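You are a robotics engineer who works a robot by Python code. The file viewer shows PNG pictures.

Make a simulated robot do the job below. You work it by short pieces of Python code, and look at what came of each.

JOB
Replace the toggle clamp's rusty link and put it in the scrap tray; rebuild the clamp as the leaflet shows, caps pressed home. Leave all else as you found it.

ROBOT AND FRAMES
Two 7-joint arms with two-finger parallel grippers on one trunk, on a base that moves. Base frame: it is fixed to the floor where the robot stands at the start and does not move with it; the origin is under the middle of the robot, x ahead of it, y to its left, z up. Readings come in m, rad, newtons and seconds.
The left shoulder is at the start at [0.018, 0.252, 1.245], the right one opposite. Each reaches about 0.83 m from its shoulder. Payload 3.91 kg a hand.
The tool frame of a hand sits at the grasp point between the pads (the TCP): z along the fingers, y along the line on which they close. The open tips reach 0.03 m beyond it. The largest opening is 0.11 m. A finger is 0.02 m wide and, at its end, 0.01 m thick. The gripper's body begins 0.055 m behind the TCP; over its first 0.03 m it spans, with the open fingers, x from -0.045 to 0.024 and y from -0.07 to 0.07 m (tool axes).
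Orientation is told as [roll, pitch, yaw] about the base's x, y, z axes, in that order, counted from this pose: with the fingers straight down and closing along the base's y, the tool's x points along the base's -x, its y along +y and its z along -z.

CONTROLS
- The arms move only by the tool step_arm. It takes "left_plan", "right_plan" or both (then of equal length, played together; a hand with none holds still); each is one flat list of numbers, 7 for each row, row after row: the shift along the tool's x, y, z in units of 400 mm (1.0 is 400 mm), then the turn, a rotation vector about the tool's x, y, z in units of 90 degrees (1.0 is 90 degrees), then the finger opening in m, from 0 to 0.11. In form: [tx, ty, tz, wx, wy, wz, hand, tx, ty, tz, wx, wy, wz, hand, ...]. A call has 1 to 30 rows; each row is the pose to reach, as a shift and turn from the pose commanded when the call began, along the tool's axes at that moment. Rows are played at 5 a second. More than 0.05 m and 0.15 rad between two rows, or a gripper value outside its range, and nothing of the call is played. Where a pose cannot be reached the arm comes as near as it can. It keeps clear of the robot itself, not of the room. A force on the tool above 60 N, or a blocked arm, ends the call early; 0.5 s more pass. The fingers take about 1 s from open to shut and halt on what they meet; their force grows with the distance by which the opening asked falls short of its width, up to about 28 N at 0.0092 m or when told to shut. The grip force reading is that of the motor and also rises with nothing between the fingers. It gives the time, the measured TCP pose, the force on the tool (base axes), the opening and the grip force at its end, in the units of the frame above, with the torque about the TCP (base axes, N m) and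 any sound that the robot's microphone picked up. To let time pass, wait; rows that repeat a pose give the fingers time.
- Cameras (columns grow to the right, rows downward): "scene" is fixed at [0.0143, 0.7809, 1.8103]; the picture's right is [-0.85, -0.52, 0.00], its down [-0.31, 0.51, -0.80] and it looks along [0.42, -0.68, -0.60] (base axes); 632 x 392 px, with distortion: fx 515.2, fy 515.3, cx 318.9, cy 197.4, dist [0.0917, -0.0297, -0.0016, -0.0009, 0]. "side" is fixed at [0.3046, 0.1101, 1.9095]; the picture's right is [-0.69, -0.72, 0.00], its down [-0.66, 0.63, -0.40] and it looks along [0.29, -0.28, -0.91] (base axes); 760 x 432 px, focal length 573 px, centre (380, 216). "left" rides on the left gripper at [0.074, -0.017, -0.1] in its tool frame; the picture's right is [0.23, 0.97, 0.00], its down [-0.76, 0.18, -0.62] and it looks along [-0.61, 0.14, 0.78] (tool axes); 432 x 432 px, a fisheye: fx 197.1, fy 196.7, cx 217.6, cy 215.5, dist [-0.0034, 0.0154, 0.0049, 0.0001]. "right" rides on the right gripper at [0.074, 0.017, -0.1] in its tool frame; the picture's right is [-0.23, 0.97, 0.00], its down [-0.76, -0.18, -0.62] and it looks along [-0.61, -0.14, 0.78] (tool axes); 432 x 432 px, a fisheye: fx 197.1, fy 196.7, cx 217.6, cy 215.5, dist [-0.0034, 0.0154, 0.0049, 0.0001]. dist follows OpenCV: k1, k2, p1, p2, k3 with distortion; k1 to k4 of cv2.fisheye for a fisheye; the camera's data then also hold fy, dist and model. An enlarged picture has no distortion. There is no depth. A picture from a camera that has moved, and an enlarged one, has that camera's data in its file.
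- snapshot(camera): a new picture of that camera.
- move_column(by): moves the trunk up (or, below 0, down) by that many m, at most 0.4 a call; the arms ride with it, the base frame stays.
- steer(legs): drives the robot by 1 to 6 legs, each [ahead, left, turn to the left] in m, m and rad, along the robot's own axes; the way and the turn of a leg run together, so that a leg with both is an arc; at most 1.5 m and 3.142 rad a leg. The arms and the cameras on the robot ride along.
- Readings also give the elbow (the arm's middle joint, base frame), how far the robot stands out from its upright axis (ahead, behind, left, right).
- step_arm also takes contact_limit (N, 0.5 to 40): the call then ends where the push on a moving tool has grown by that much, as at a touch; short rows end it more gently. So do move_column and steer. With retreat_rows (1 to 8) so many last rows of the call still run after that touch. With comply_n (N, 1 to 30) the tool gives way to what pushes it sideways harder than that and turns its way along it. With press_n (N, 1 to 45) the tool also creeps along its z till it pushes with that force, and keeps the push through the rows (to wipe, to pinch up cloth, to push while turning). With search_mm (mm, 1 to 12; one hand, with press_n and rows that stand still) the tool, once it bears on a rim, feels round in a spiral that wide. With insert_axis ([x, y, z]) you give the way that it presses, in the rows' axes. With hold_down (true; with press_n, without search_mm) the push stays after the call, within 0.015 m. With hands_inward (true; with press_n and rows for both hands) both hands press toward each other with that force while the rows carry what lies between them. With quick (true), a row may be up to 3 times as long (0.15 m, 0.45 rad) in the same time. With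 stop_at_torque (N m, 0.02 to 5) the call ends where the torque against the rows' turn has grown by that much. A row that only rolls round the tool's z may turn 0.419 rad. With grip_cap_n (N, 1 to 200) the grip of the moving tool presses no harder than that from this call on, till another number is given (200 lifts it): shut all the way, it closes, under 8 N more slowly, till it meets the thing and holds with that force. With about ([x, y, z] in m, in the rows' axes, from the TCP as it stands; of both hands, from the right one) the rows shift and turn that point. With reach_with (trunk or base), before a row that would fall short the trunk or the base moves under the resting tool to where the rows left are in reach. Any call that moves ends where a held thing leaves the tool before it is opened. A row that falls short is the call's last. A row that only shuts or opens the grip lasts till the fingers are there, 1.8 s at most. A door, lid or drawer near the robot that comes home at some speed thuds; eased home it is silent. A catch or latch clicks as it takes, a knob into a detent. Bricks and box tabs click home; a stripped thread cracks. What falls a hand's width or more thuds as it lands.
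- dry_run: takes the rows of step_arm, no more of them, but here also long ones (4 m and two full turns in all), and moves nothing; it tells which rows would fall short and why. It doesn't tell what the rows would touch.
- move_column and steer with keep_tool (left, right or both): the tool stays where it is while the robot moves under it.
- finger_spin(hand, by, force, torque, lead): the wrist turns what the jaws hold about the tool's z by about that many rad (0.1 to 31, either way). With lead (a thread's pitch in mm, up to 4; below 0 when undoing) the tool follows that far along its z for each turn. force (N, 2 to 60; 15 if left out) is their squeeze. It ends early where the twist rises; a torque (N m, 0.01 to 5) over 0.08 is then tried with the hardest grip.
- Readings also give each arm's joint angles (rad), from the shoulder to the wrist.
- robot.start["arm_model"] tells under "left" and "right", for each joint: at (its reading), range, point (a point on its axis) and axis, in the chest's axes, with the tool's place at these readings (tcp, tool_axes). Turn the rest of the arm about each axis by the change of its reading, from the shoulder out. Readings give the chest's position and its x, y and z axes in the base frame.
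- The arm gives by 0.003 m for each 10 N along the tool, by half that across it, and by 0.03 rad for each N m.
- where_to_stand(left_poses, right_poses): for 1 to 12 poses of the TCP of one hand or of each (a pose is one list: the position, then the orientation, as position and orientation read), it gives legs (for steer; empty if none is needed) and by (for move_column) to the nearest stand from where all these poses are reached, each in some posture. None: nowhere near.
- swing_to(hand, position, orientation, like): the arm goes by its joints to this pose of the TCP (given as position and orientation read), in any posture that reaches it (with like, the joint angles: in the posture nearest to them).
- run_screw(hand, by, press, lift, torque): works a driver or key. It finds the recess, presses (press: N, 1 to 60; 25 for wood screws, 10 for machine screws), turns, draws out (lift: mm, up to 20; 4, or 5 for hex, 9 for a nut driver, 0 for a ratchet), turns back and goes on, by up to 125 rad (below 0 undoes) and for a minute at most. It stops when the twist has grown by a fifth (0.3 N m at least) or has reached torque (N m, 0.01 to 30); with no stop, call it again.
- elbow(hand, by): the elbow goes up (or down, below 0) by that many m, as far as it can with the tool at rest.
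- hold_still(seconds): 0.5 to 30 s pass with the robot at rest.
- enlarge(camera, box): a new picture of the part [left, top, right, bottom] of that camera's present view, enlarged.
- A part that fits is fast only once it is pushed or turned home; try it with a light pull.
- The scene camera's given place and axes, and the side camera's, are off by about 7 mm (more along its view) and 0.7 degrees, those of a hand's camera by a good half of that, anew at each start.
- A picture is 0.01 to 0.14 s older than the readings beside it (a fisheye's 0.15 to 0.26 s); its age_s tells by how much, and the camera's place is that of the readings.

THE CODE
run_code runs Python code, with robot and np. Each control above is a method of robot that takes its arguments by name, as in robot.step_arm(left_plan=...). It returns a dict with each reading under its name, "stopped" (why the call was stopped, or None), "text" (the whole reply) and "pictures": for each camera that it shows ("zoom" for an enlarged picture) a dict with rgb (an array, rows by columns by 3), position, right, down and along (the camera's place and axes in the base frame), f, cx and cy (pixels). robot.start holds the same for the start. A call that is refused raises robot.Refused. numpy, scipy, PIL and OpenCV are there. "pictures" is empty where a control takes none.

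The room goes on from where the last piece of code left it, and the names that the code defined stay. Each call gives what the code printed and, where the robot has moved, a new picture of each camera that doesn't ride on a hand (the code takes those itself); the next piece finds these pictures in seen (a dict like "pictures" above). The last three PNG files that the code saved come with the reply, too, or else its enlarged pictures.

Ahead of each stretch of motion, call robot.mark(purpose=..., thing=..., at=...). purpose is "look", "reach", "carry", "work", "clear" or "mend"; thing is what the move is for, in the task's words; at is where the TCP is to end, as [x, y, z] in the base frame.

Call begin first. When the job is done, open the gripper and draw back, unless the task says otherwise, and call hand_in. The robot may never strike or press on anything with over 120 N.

Request:
begin()

```text
The code runs in /workdir/runs/start0.
time_s: 0.0
left_position: [0.3707, 0.3749, 1.0126]
left_orientation: [-0.002, 0.001, -0.002]
left_force: [0.9, 0.5, 0.6]
left_ft_torque: [-0.01, -0.01, 0.01]
left_width: 0.1102
left_finger_force: 0.1
left_joint angles: [1.201, 1.285, -1.056, 2.08, -1.721, 1.616, -2.389]
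left_elbow: [0.125, 0.5621, 1.1914]
right_position: [0.3071, -0.3924, 1.1107]
right_orientation: [-0.001, 0.001, -0.001]
right_force: [-0.6, -0.5, 0.7]
right_ft_torque: [0.0, 0.0, -0.03]
right_width: 0.11
right_finger_force: 0.1
right_joint angles: [0.133, 1.979, 0.051, 2.265, 1.878, -1.297, 0.677]
right_elbow: [0.0568, -0.5586, 1.3749]
trunk travel left (down, up): [-0.497, 0.017]
robot x, y, heading: [0.0002, 0.0007, -0.001]
stands out: [0.423, 0.28, 0.637, 0.637]
chest position: [-0.0011, -0.0008, 1.2491]
chest axes: [[0.9804, 0.0, -0.1971], [0.0, 1.0, 0.0], [0.1971, 0.0, 0.9804]]
at 0 s; pictures: scene, side
```

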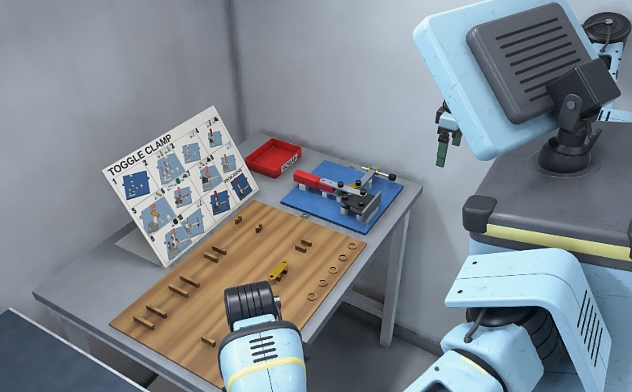

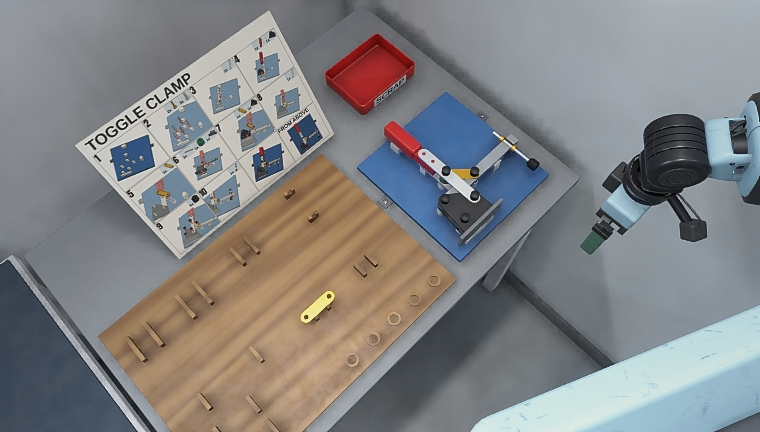

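```python
from PIL import Image
def save(p,name):
    Image.fromarray(np.asarray(p['rgb']).astype(np.uint8)).save(name)
r=robot.enlarge(camera='side',box=[70,0,340,265]); print(r['text']); save(r['pictures']['zoom'],'a.png')
r=robot.enlarge(camera='side',box=[350,85,560,270]); save(r['pictures']['zoom'],'b.png')
r=robot.enlarge(camera='scene',box=[270,145,410,245]); save(r['pictures']['zoom'],'c.png')
print({k:(v if k!='rgb' else v.shape) for k,v in r['pictures']['zoom'].items()})
print(robot.start.keys()); print(robot.start['arm_model'])
```

```text
1.63 times; it has an f, cx and cy of its own
{'position': array([0.0143, 0.7809, 1.8103]), 'right': array([-0.8532, -0.5217,  0.    ]), 'down': array([-0.313 ,  0.512 , -0.7999]), 'along': array([ 0.4173, -0.6825, -0.6001]), 'f': 2009.7, 'cx': 233.9, 'cy': 203.8, 'age_s': 0.086, 'rgb': (389, 632, 3)}
dict_keys(['stopped', 'text', 'time_s', 'left_position', 'left_orientation', 'left_force', 'left_ft_torque', 'left_width', 'left_finger_force', 'left_joint angles', 'left_elbow', 'right_position', 'right_orientation', 'right_force', 'right_ft_torque', 'right_width', 'right_finger_force', 'right_joint angles', 'right_elbow', 'trunk travel left (down, up)', 'robot x, y, heading', 'stands out', 'chest position', 'chest axes', 'pictures', 'arm_model'])
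{'left': {'at': [1.20096, 1.28439, -1.05523, 2.08008, -1.72055, 1.61583, -2.38918], 'range': [[-1.15192, 2.96706], [-0.40143, 2.56563], [-2.56563, 2.56563], [0.03491, 2.51327], [-2.86234, 2.86234], [-2.00713, 2.00713], [-3.00197, 3.00197]], 'point': [[0.02, 0.182, 0.0], [0.02, 0.252, 0.0], [0.0463, 0.3478, -0.0102], [0.1364, 0.5639, -0.0292], [0.2267, 0.5183, -0.0111], [0.3743, 0.3758, 0.0281], [0.3851, 0.3758, -0.0258]], 'axis': [[0.0, -1.0, 0.0], [0.3615, 0.0, 0.9324], [-0.2634, -0.9593, 0.1021], [0.1265, -0.1393, -0.9821], [-0.7065, 0.6823, -0.1878], [0.6696, 0.7304, 0.1345], [-0.197, 0.0, 0.9804]], 'slides': [False, False, False, False, False, False, False], 'tcp': [0.4117, 0.3758, -0.1582], 'tool_axes': [[-0.9804, -0.0006, -0.197], [-0.0006, 1.0, -0.0002], [0.197, 0.0, -0.9804]]}, 'right': {'at': [0.1323, 1.97973, 0.04974, 2.26456, 1.87815, -1.29765, 0.67649], 'range': [[-1.15192, 2.96706], [-0.40143, 2.56563], [-2.56563, 2.56563], [0.03491, 2.51327], [-2.86234, 2.86234], [-2.00713, 2.00713], [-3.00197, 3.00197]], 'point': [[0.02, -0.182, 0.0], [0.02, -0.252, 0.0], [0.0148, -0.3436, 0.0394], [0.0321, -0.5568, 0.1365], [0.1274, -0.5184, 0.1376], [0.2924, -0.3926, 0.1133], [0.3033, -0.3926, 0.0594]], 'axis': [[0.0, -1.0, 0.0], [-0.9913, 0.0, -0.1319], [-0.0525, -0.9175, 0.3942], [-0.1702, 0.3971, 0.9018], [0.79, 0.602, -0.116], [0.6128, -0.7804, 0.1239], [0.1978, -0.0003, -0.9802]], 'slides': [False, False, False, False, False, False, False], 'tcp': [0.33, -0.3927, -0.0729], 'tool_axes': [[-0.9802, 0.0011, -0.1978], [0.0011, 1.0, 0.0], [0.1978, -0.0003, -0.9802]]}}
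at 0 s; pictures: a.png, b.png, c.png
```

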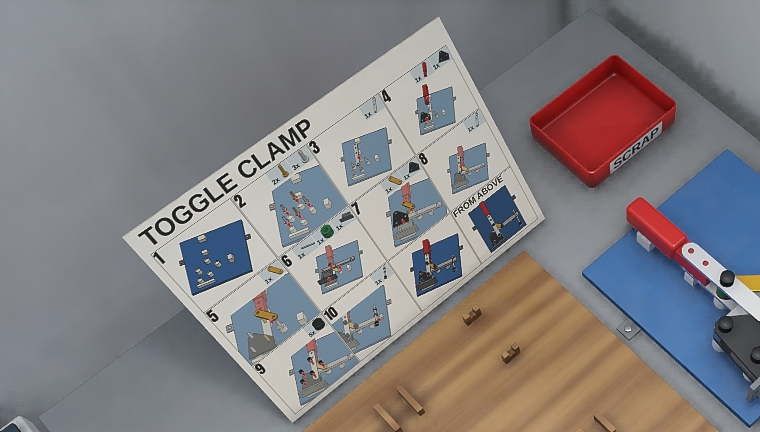

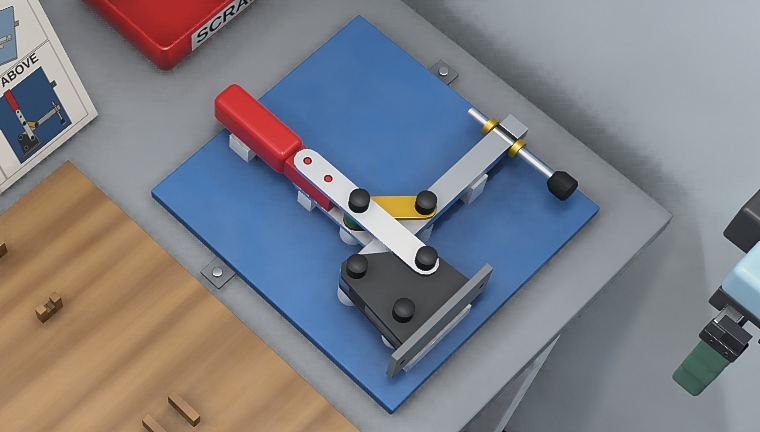

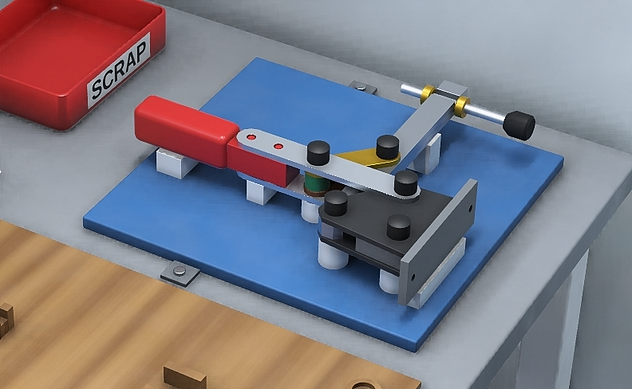

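```python
import cv2
def zoom(cam,box):
    return robot.enlarge(camera=cam,box=[float(b) for b in box])['pictures']['zoom']
def info(p): return {k:(v if k!='rgb' else v.shape) for k,v in p.items()}
p=zoom('side',[150,80,260,143]); print(info(p))
print(info(robot.start['pictures']['side']));print(info(robot.start['pictures']['scene']))
def ray(p,u,v):
    if 'dist' in p and p.get('dist') is not None:
        K=np.array([[p['f'],0,p['cx']],[0,p.get('fy',p['f']),p['cy']],[0,0,1.]])
        pt=np.array([[[u,v]]],float)
        if 'fish' in str(p.get('model')): xy=cv2.fisheye.undistortPoints(pt,K,np.array(p['dist'],float))[0,0]
        else: xy=cv2.undistortPoints(pt,K,np.array(p['dist'],float))[0,0]
    else: xy=((u-p['cx'])/p['f'],(v-p['cy'])/p['f'])
    d=np.array(p['right'])*xy[0]+np.array(p['down'])*xy[1]+np.array(p['along'])
    return np.array(p['position'],float),d/np.linalg.norm(d)
def proj(p,P):
    P=np.asarray(P,float); sh=P.shape[:-1]
    Q=P.reshape(-1,3)-np.array(p['position'])
    M=np.linalg.inv(np.array([p['right'],p['down'],p['along']]).T)
    C=Q@M.T
    if 'dist' in p and p.get('dist') is not None:
        K=np.array([[p['f'],0,p['cx']],[0,p.get('fy',p['f']),p['cy']],[0,0,1.]])
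        if 'fish' in str(p.get('model')): uv=cv2.fisheye.projectPoints(C.reshape(-1,1,3),np.zeros(3),np.zeros(3),K,np.array(p['dist'],float))[0]
        else: uv=cv2.projectPoints(C.reshape(-1,1,3),np.zeros(3),np.zeros(3),K,np.array(p['dist'],float))[0]
        return uv.reshape(sh+(2,))
    return np.stack([p['cx']+p['f']*C[:,0]/C[:,2],p['cy']+p['f']*C[:,1]/C[:,2]],-1).reshape(sh+(2,))
def tri(*obs):
    A=np.zeros((3,3));b=np.zeros(3);rs=[]
    for p,u,v in obs:
        o,d=ray(p,u,v); M=np.eye(3)-np.outer(d,d);A+=M;b+=M@o;rs.append((o,M))
    X=np.linalg.solve(A,b)
    return X,[float(np.linalg.norm(M@(X-o))) for o,M in rs]
def onz(p,u,v,z):
    o,d=ray(p,u,v); return o+d*(z-o[2])/d[2]
S=robot.start['pictures']['side'];C=robot.start['pictures']['scene']
cs=[tri((S,75,146),(C,102,171)),tri((S,269,11),(C,214,106)),tri((S,334,134),(C,259,190)),tri((S,180,259),(C,166,268))]
print(cs)
TL,TR,BR,BL=[c[0] for c in cs]
def mosaic(cam,TL,TR,BR,BL,W,H,nx,ny,base):
    out=np.zeros((H,W,3),np.uint8)
    for i in range(nx):
        for j in range(ny):
            xs=np.arange(i*W//nx,(i+1)*W//nx);ys=np.arange(j*H//ny,(j+1)*H//ny)
            a,b=np.meshgrid(xs/W,ys/H);a=a[...,None];b=b[...,None]
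            P=(TL*(1-a)+TR*a)*(1-b)+(BL*(1-a)+BR*a)*b
            uv=proj(base,P).reshape(-1,2)
            box=[uv[:,0].min()-2,uv[:,1].min()-2,uv[:,0].max()+2,uv[:,1].max()+2]
            z=zoom(cam,box); uv=proj(z,P).astype(np.float32)
            out[ys[0]:ys[-1]+1,xs[0]:xs[-1]+1]=cv2.remap(np.asarray(z['rgb']).astype(np.uint8),uv[...,0],uv[...,1],cv2.INTER_CUBIC)
    return out
L=mosaic('side',TL,TR,BR,BL,2400,1700,5,4,S)
Image.fromarray(L[:900,:1250]).save('a.png');Image.fromarray(L[:900,1150:]).save('b.png');Image.fromarray(L).resize((1500,1062)).save('c.png')
```

```text
{'position': array([0.3046, 0.1101, 1.9095]), 'right': array([-0.6938, -0.7202,  0.    ]), 'down': array([-0.6589,  0.6347, -0.4037]), 'along': array([ 0.2907, -0.2801, -0.9149]), 'f': 3929.3, 'cx': 1580.0, 'cy': 932.6, 'age_s': 0.06, 'rgb': (432, 760, 3)}
{'position': array([0.3046, 0.1101, 1.9095]), 'right': array([-0.6938, -0.7202,  0.    ]), 'down': array([-0.6589,  0.6347, -0.4037]), 'along': array([ 0.2907, -0.2801, -0.9149]), 'f': 573.0, 'cx': 380.0, 'cy': 216.0, 'age_s': 0.06, 'rgb': (432, 760, 3)}
{'position': array([0.0143, 0.7809, 1.8103]), 'right': array([-0.8532, -0.5217,  0.    ]), 'down': array([-0.313 ,  0.512 , -0.7999]), 'along': array([ 0.4173, -0.6825, -0.6001]), 'f': 515.2, 'cx': 318.9, 'cy': 197.4, 'fy': 515.3, 'dist': array([ 0.0917, -0.0297, -0.0016, -0.0009,  0.    ]), 'model': 'radial', 'age_s': 0.086, 'rgb': (392, 632, 3)}
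[(array([1.02709755, 0.13898333, 1.0785586 ]), [0.009716862343582933, 0.00971686234358284]), (array([ 1.03347009, -0.28646589,  1.07378317]), [0.010333028969813347, 0.010333028969813588]), (array([ 0.88043152, -0.28511047,  0.81503197]), [0.013222074124624726, 0.013222074124624688]), (array([0.8735142 , 0.13729424, 0.82086314]), [0.012039967937989452, 0.012039967937989508])]
at 0 s; pictures: a.png, b.png, c.png
```

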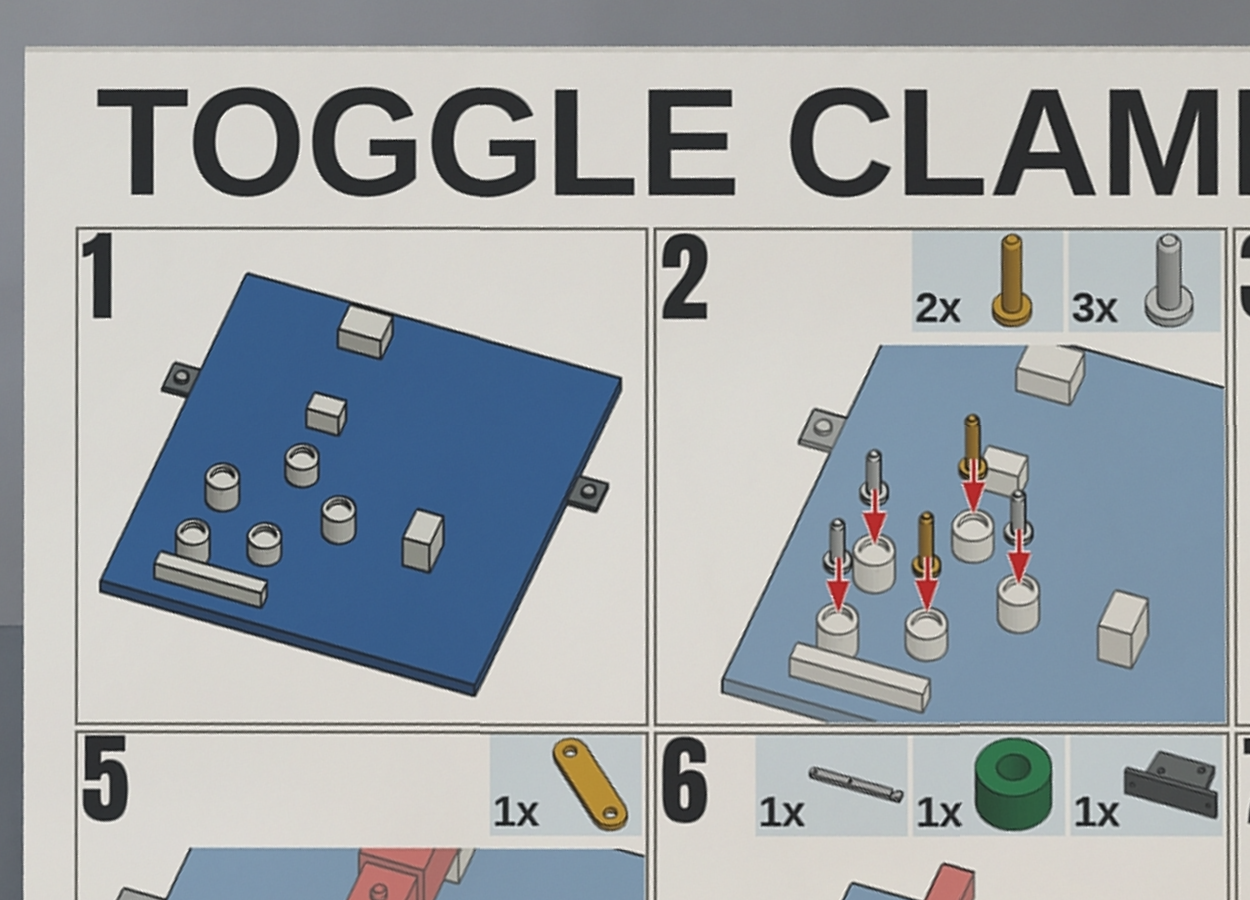

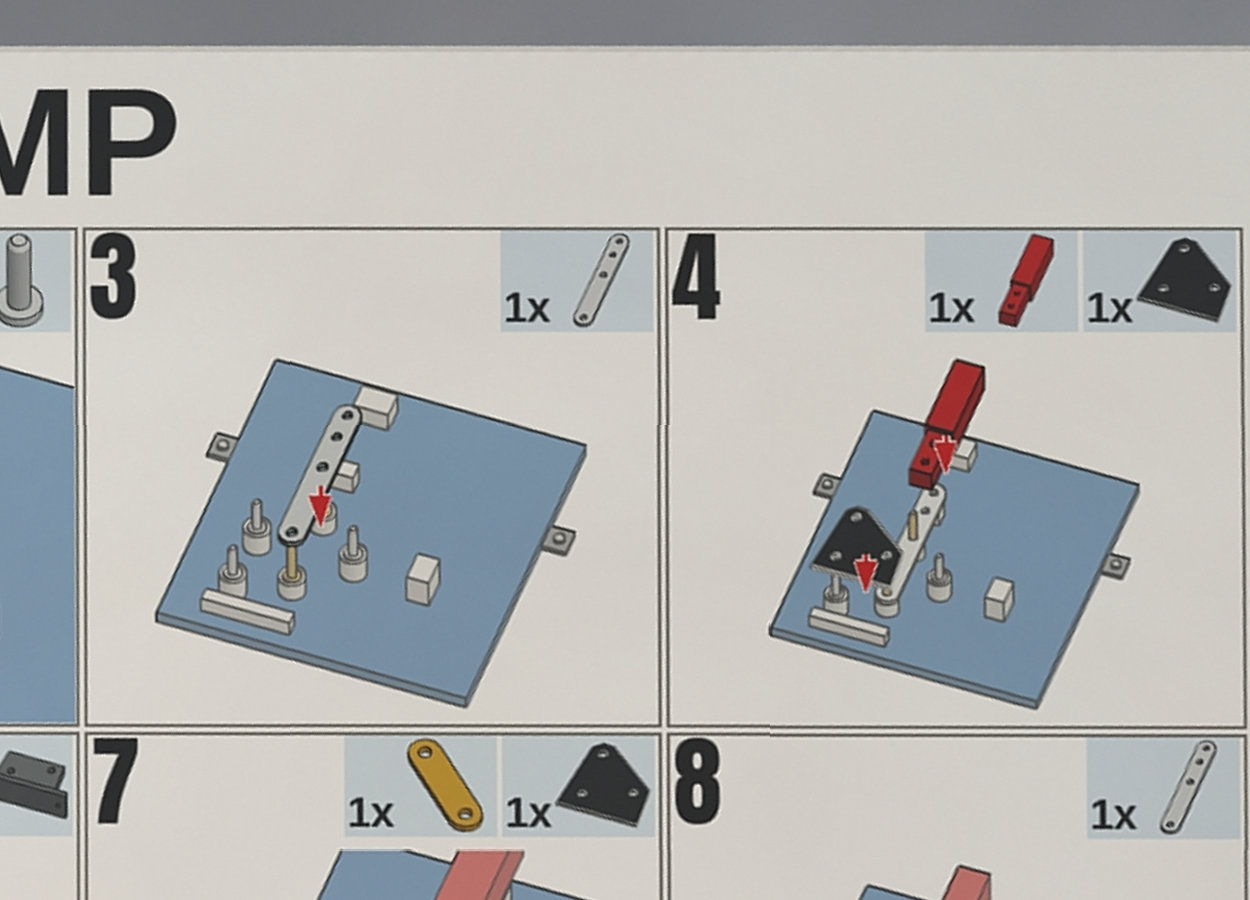

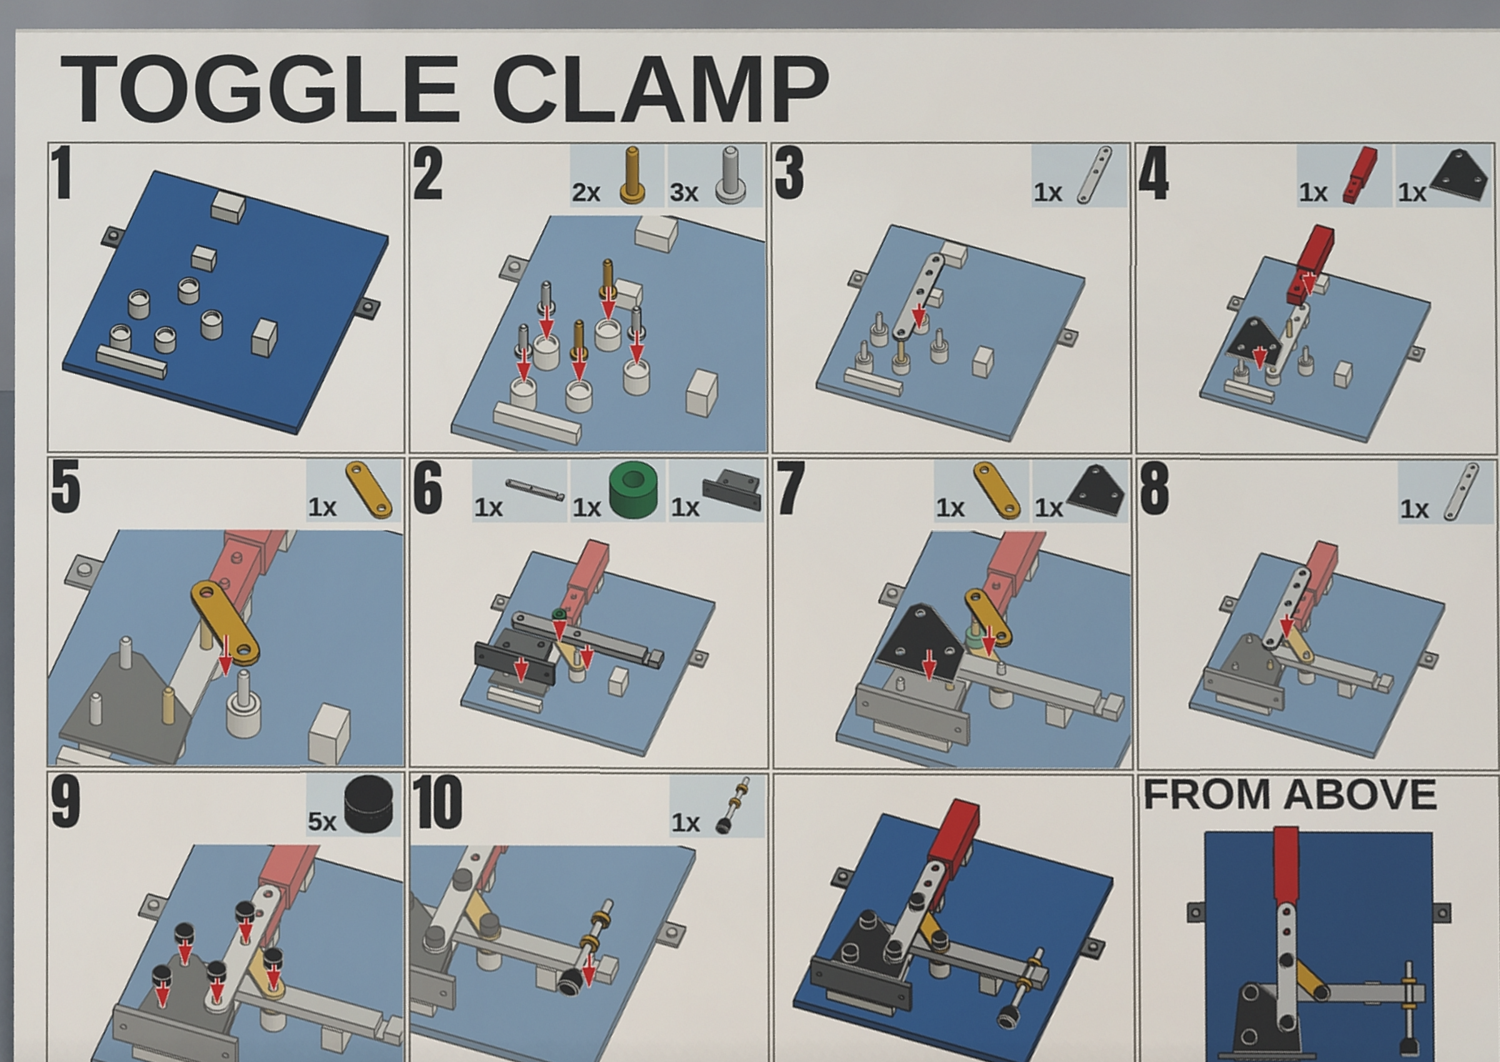

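```python
ex=(TR-TL);ey=(BL-TL)
L=mosaic('side',TL+0.42*ey,TR+0.42*ey+0.03*ex,BR+0.06*ey+0.03*ex,BL+0.06*ey,3000,1320,6,3,S)
Image.fromarray(L[:,:1600]).save('a.png');Image.fromarray(L[:,1450:]).save('b.png')
def big(cam,box,sc=8,tile=(90,54)):
    # mosaic as virtual pinhole picture
    base=robot.snapshot(camera=cam)['pictures'][cam]
    l,t,r_,b=box
    W=int((r_-l)*sc);H=int((b-t)*sc)
    V={k:base[k] for k in('position','right','down','along')}
    o,d=ray(base,(l+r_)/2,(t+b)/2)
    V['f']=base['f']*sc
    V['cx']=W/2-V['f']*(d@base['right'])/(d@base['along']);V['cy']=H/2-V['f']*(d@base['down'])/(d@base['along'])
    out=np.zeros((H,W,3),np.uint8)
    nx=int(np.ceil((r_-l)/tile[0]));ny=int(np.ceil((b-t)/tile[1]))
    for i in range(nx):
        for j in range(ny):
            xs=np.arange(i*W//nx,(i+1)*W//nx);ys=np.arange(j*H//ny,(j+1)*H//ny)
            a,bb=np.meshgrid(xs,ys)
            P=V['position']+((a-V['cx'])/V['f'])[...,None]*V['right']+((bb-V['cy'])/V['f'])[...,None]*V['down']+V['along']
            uv=proj(base,P[::5,::5]).reshape(-1,2)
            hh,ww=base['rgb'].shape[:2]
            z=zoom(cam,[max(0,uv[:,0].min()-2),max(0,uv[:,1].min()-2),min(ww,uv[:,0].max()+3),min(hh,uv[:,1].max()+3)]); uv=proj(z,P).astype(np.float32)
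            out[ys[0]:ys[-1]+1,xs[0]:xs[-1]+1]=cv2.remap(np.asarray(z['rgb']).astype(np.uint8),uv[...,0],uv[...,1],cv2.INTER_CUBIC)
    V['rgb']=out
    return V
S1=big('side',[352,85,556,268],7); save(S1,'c.png')
```

```text
at 0 s; pictures: a.png, b.png, c.png
```

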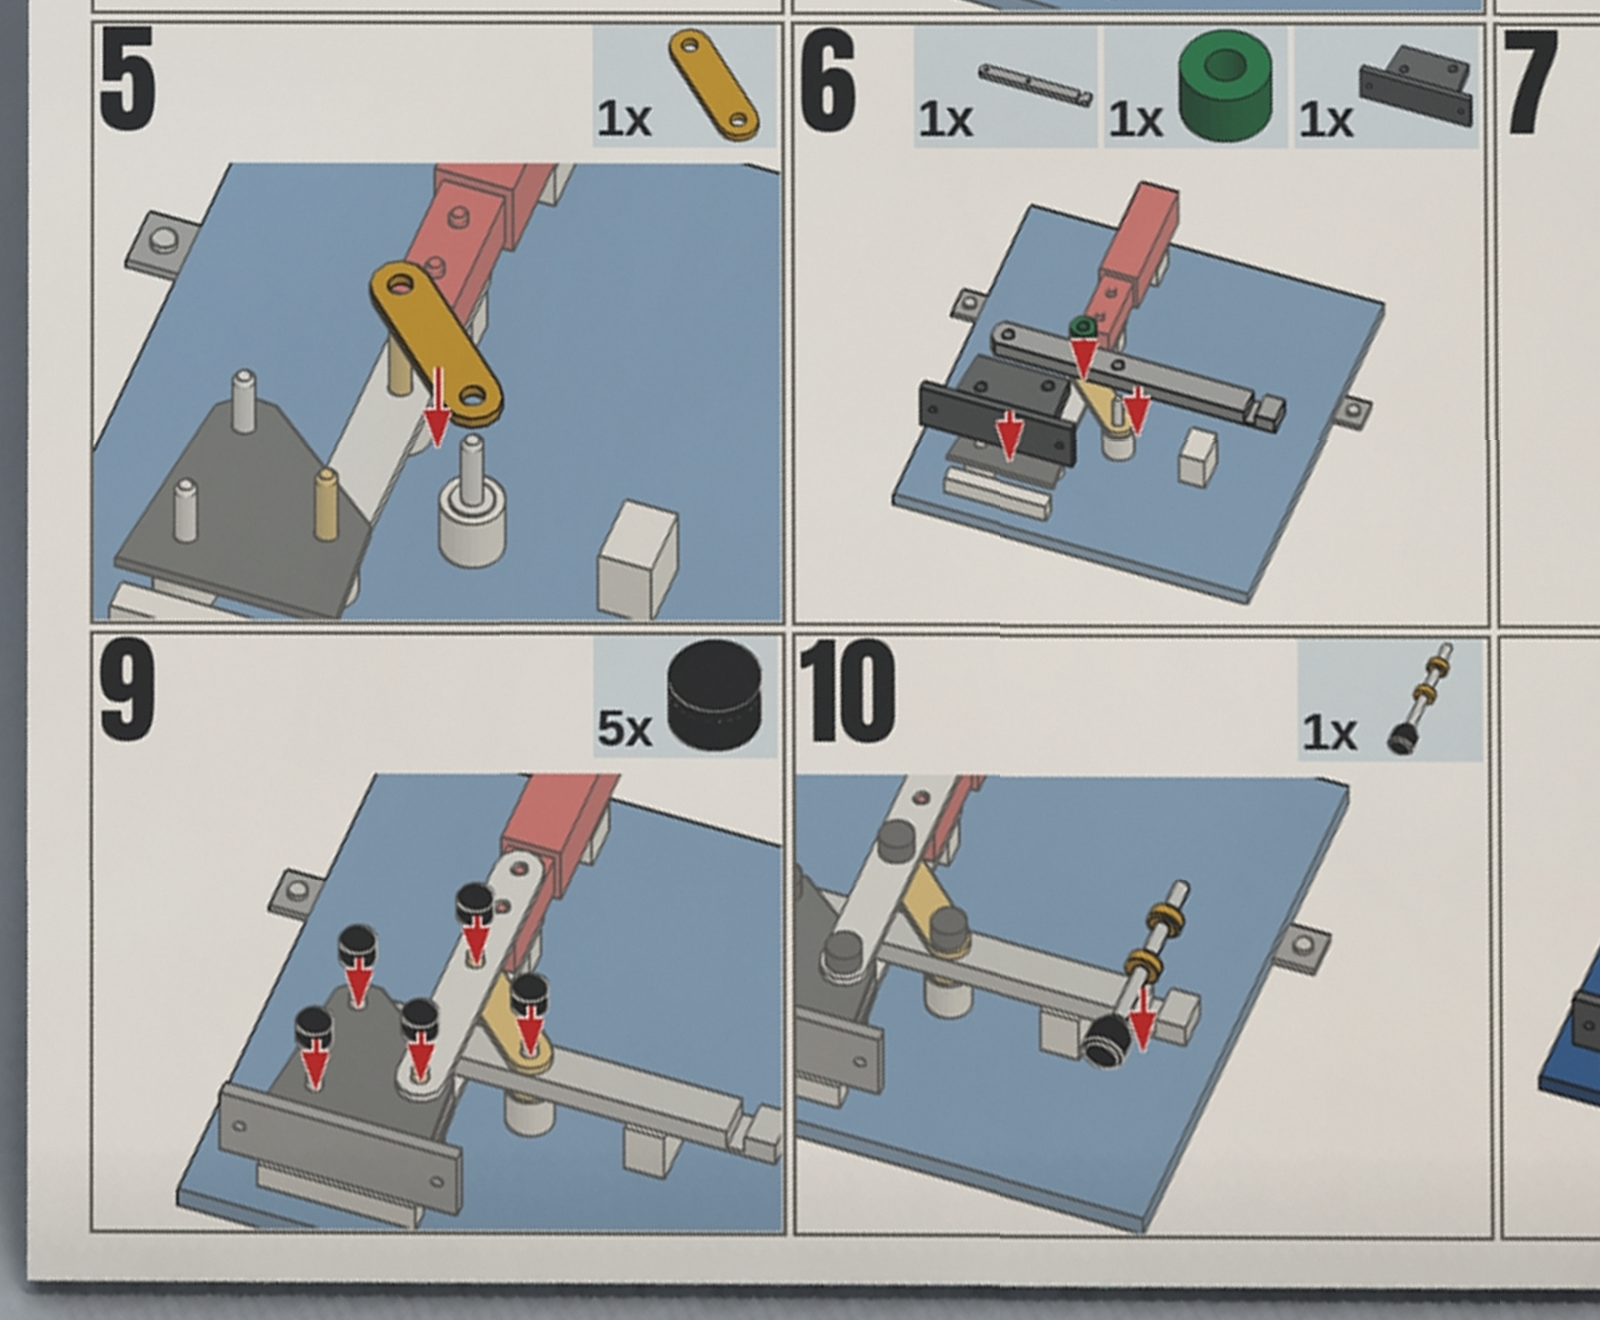

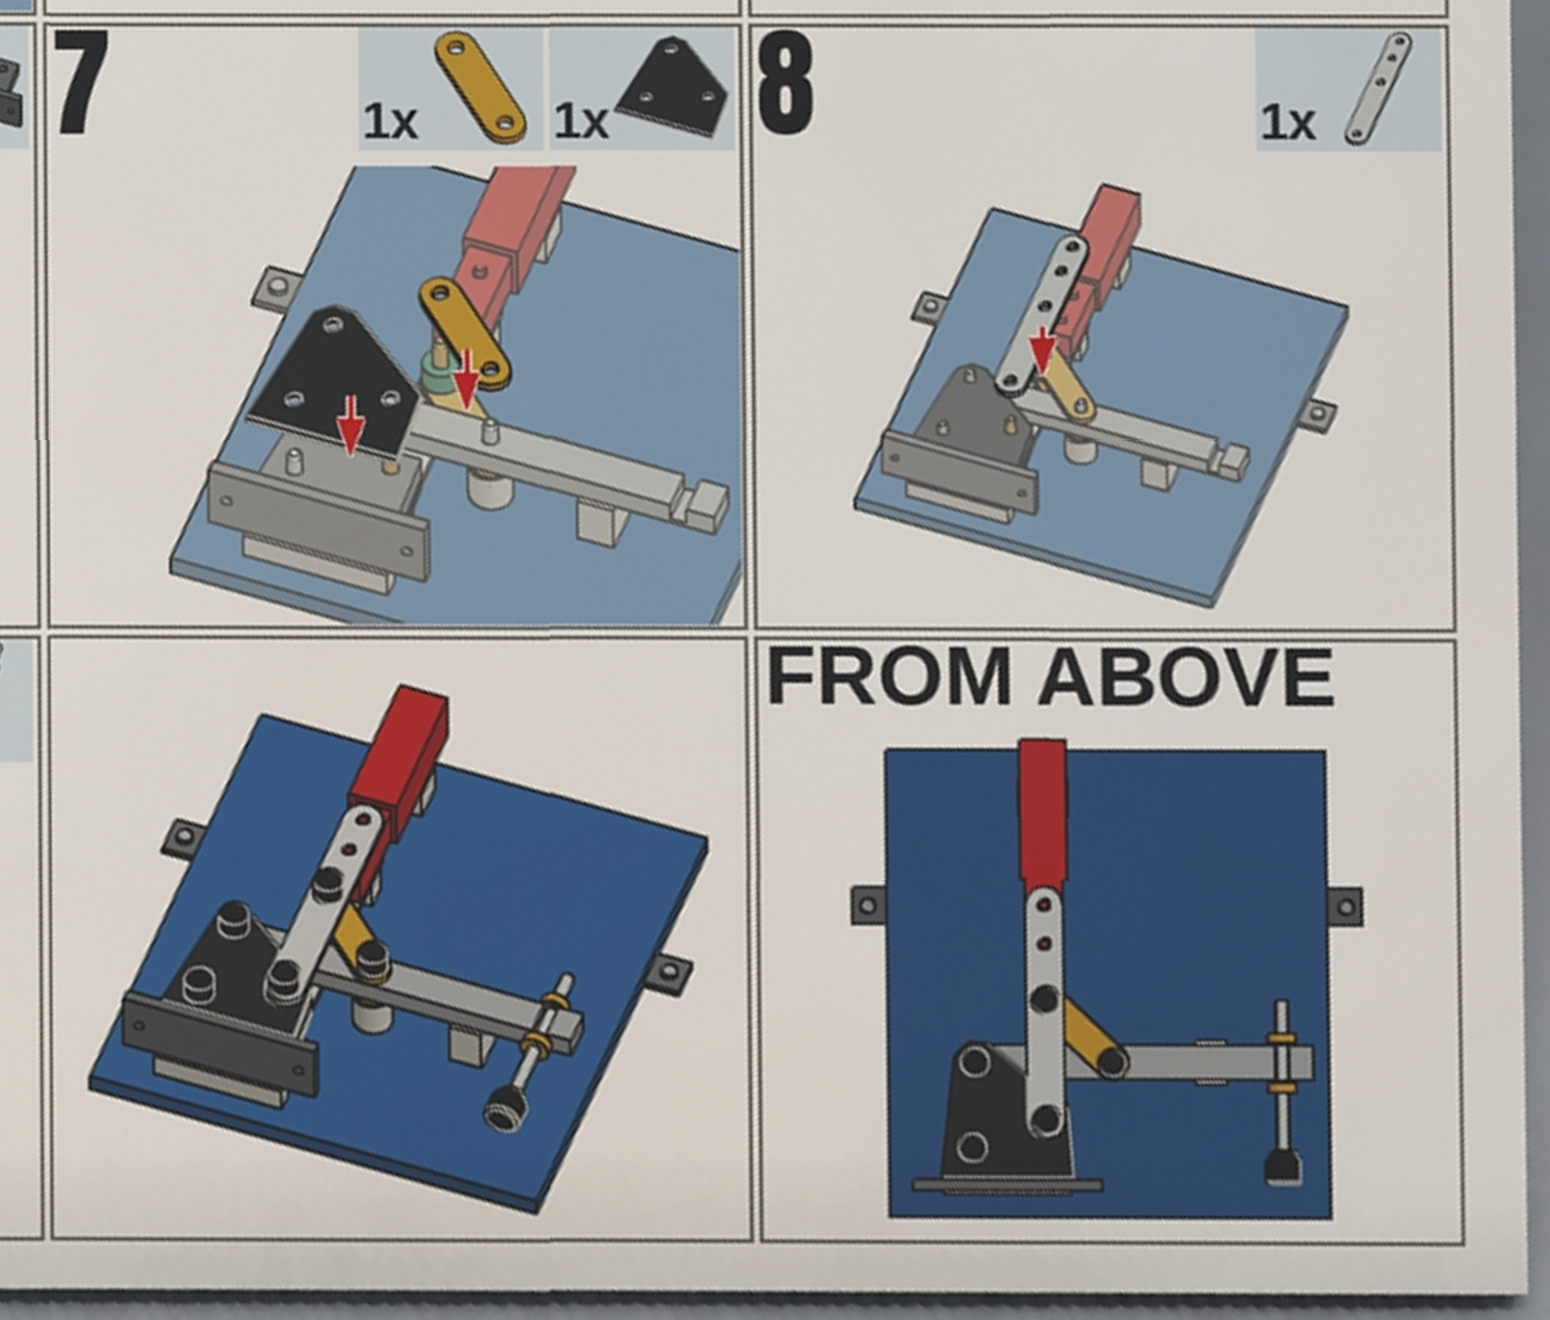

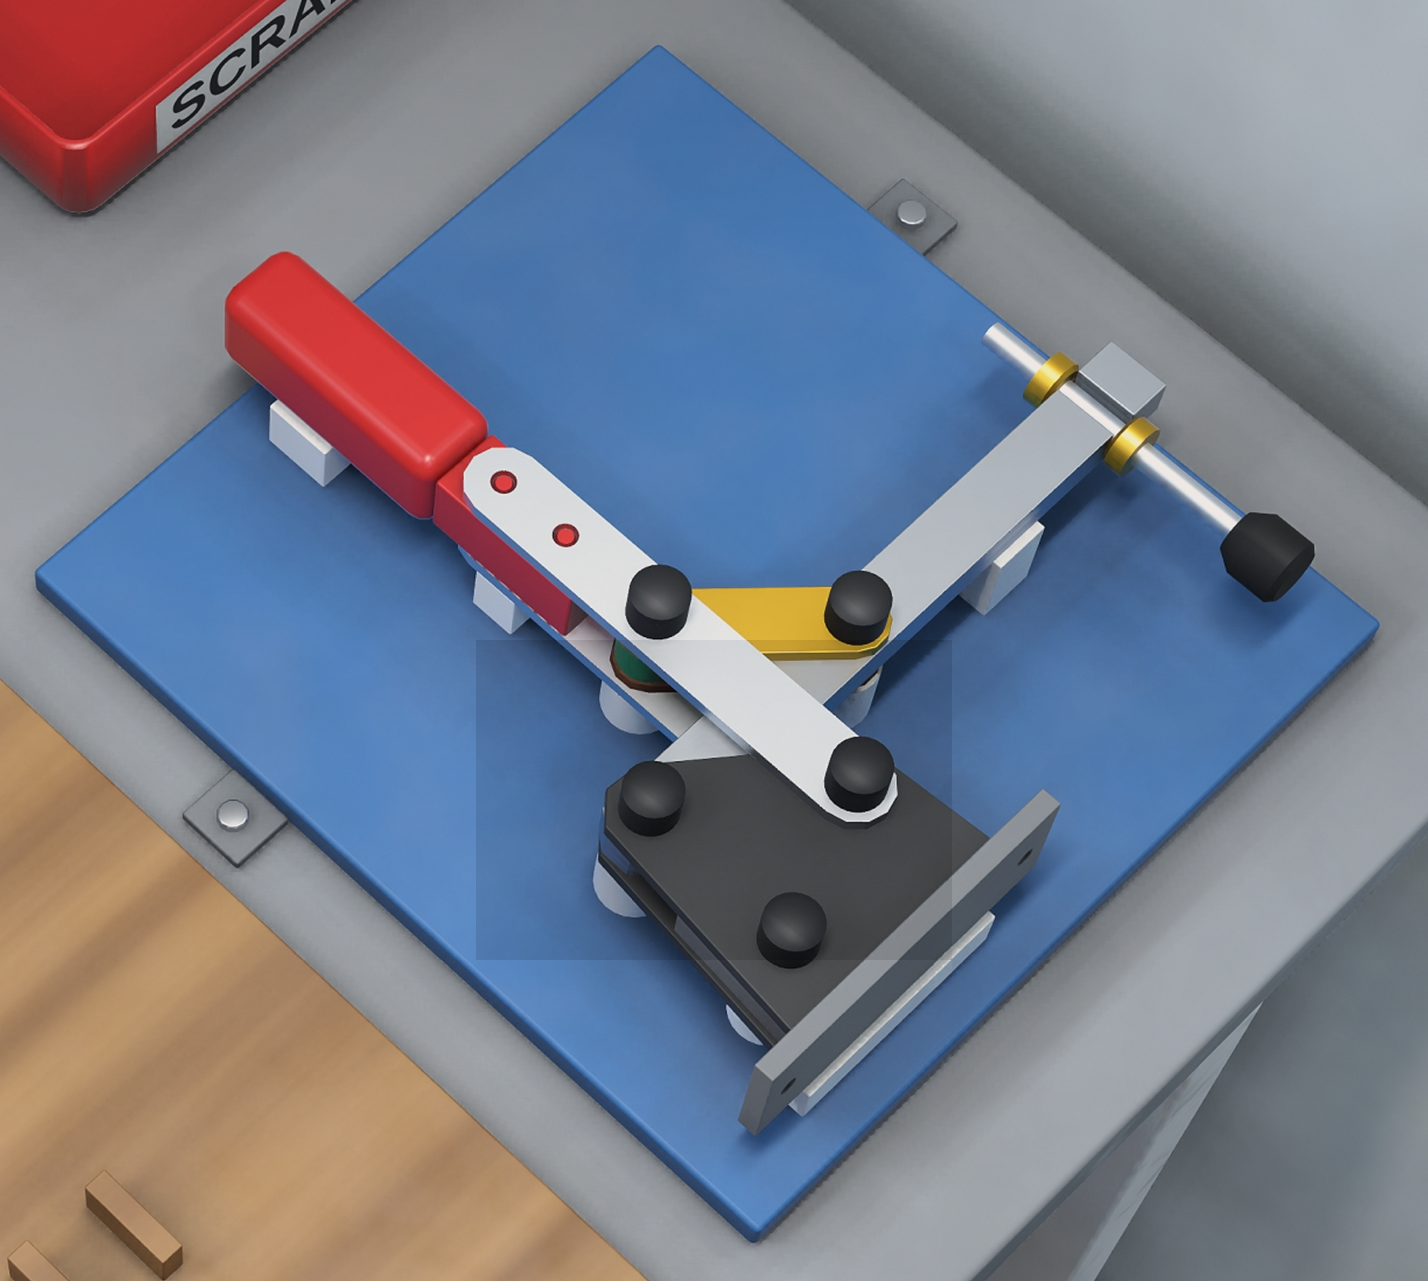

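```python
C1=big('scene',[272,150,412,242],10); save(C1,'a.png')
S2=big('side',[220,145,470,385],6); save(S2,'b.png')
C2=big('scene',[190,192,375,320],8); save(C2,'c.png')
```

```text
at 0 s; pictures: a.png, b.png, c.png
```

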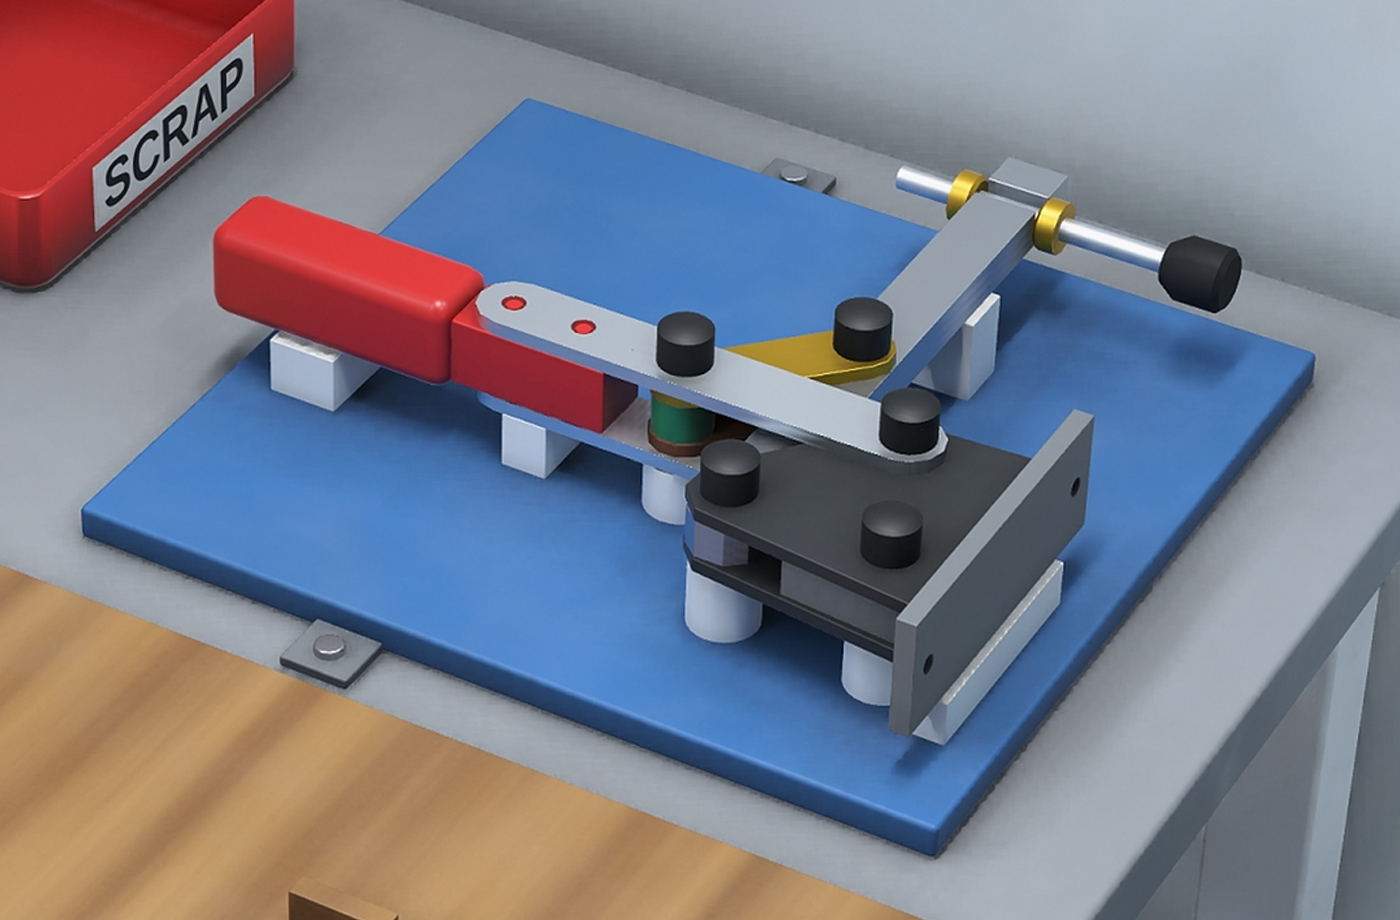

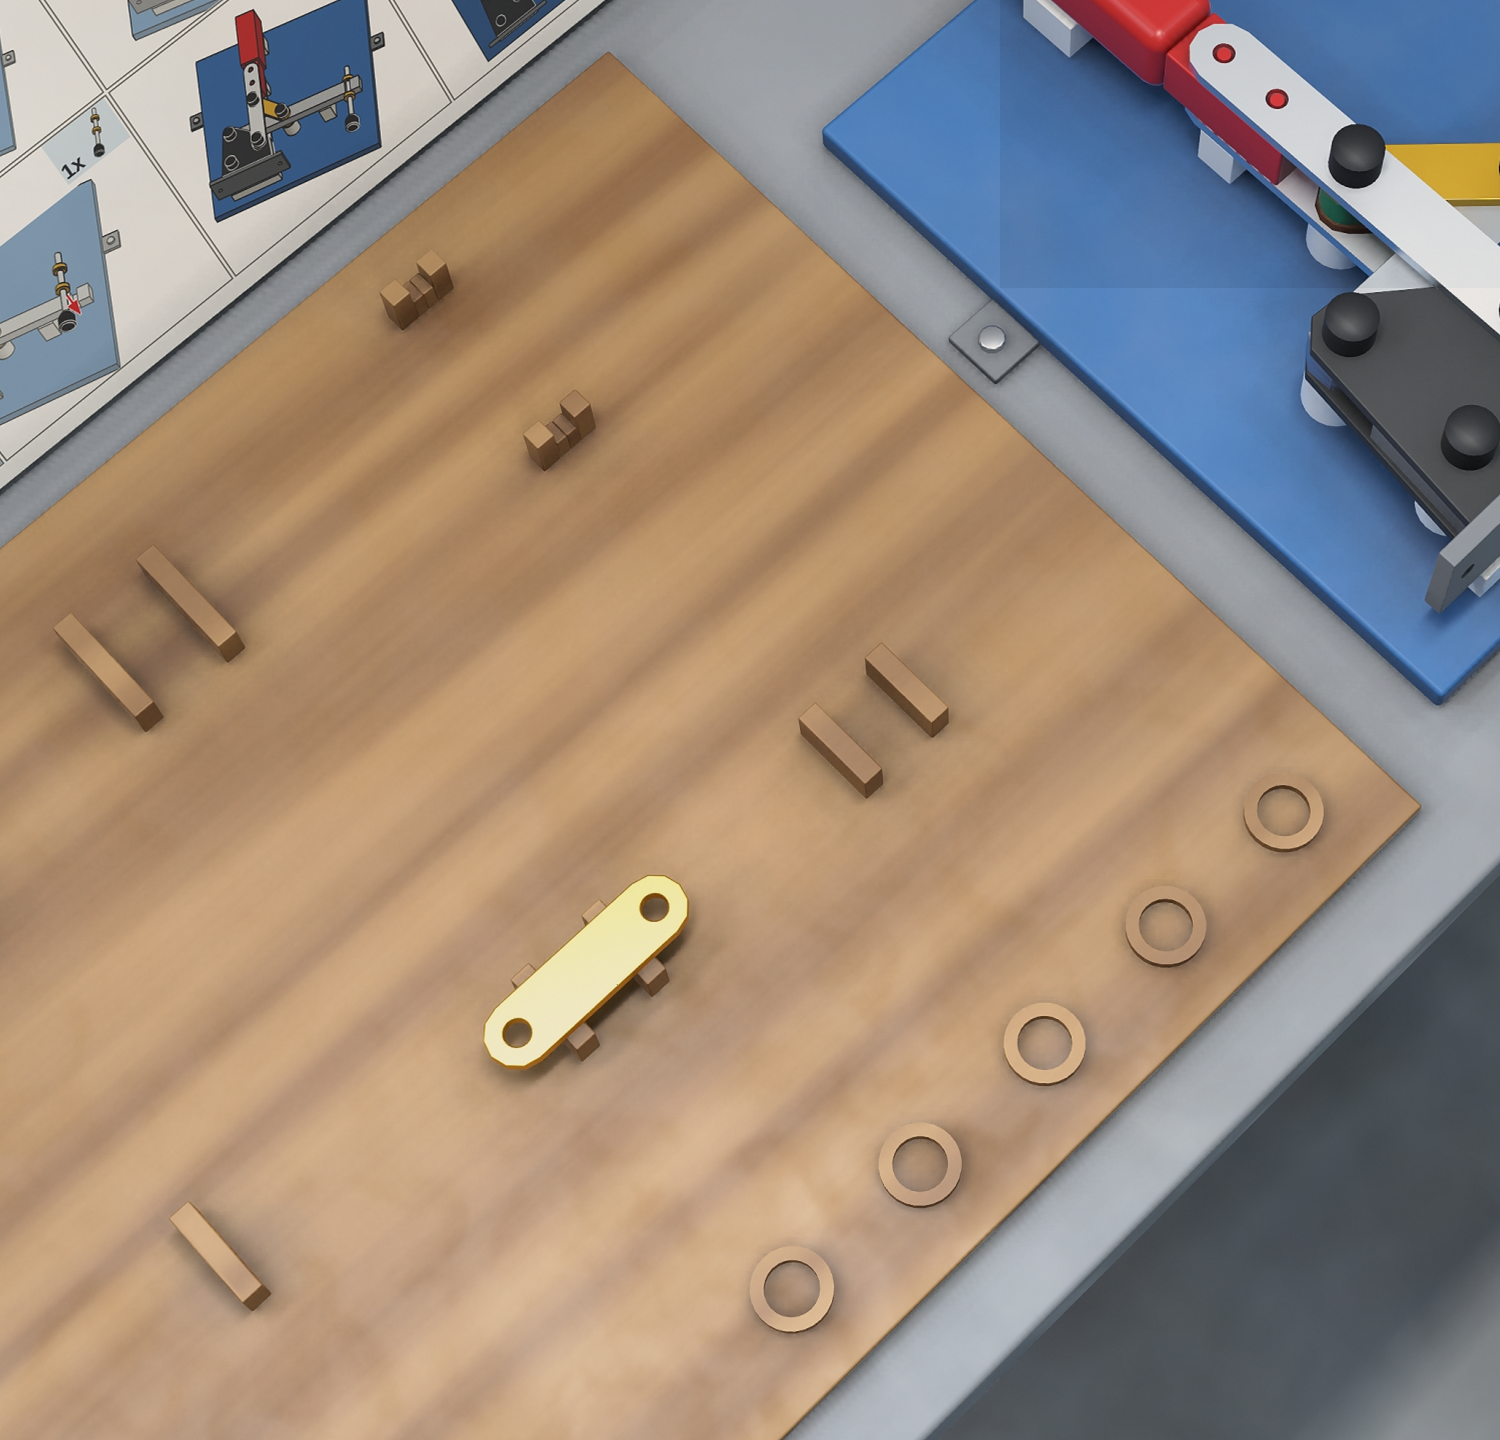

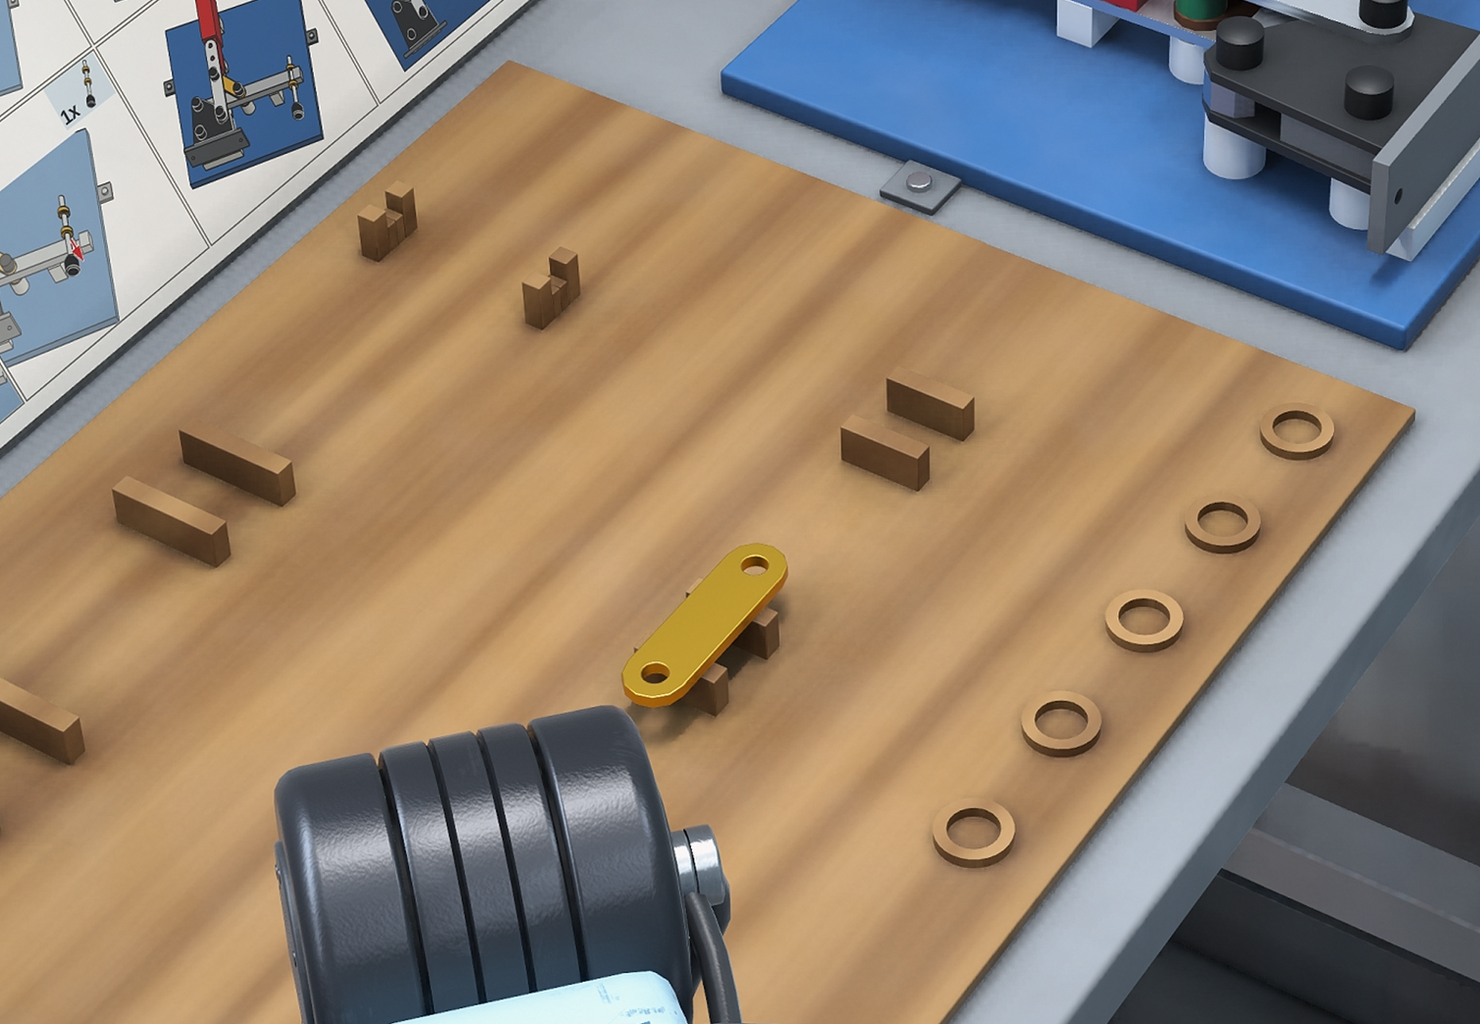

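```python
S3=big('side',[90,225,340,432],5); save(S3,'a.png')
R0=robot.snapshot(camera='right')['pictures']['right'];L0=robot.snapshot(camera='left')['pictures']['left']
print(info(R0))
Image.fromarray(np.hstack([L0['rgb'],R0['rgb']]).astype(np.uint8)).resize((1728,864),Image.LANCZOS).save('b.png')
C3=big('scene',[100,230,290,392],7); save(C3,'c.png')
```

```text
{'position': array([ 0.2337, -0.3746,  1.2133]), 'right': array([2.274e-01, 9.738e-01, 2.000e-04]), 'down': array([ 0.7609, -0.1778,  0.6241]), 'along': array([ 0.6077, -0.1418, -0.7814]), 'f': 197.1, 'cx': 217.6, 'cy': 215.5, 'fy': 196.7, 'dist': array([-0.0034,  0.0154,  0.0049,  0.0001]), 'model': 'fisheye', 'age_s': 0.192, 'rgb': (432, 432, 3)}
at 0 s; pictures: a.png, b.png, c.png
```

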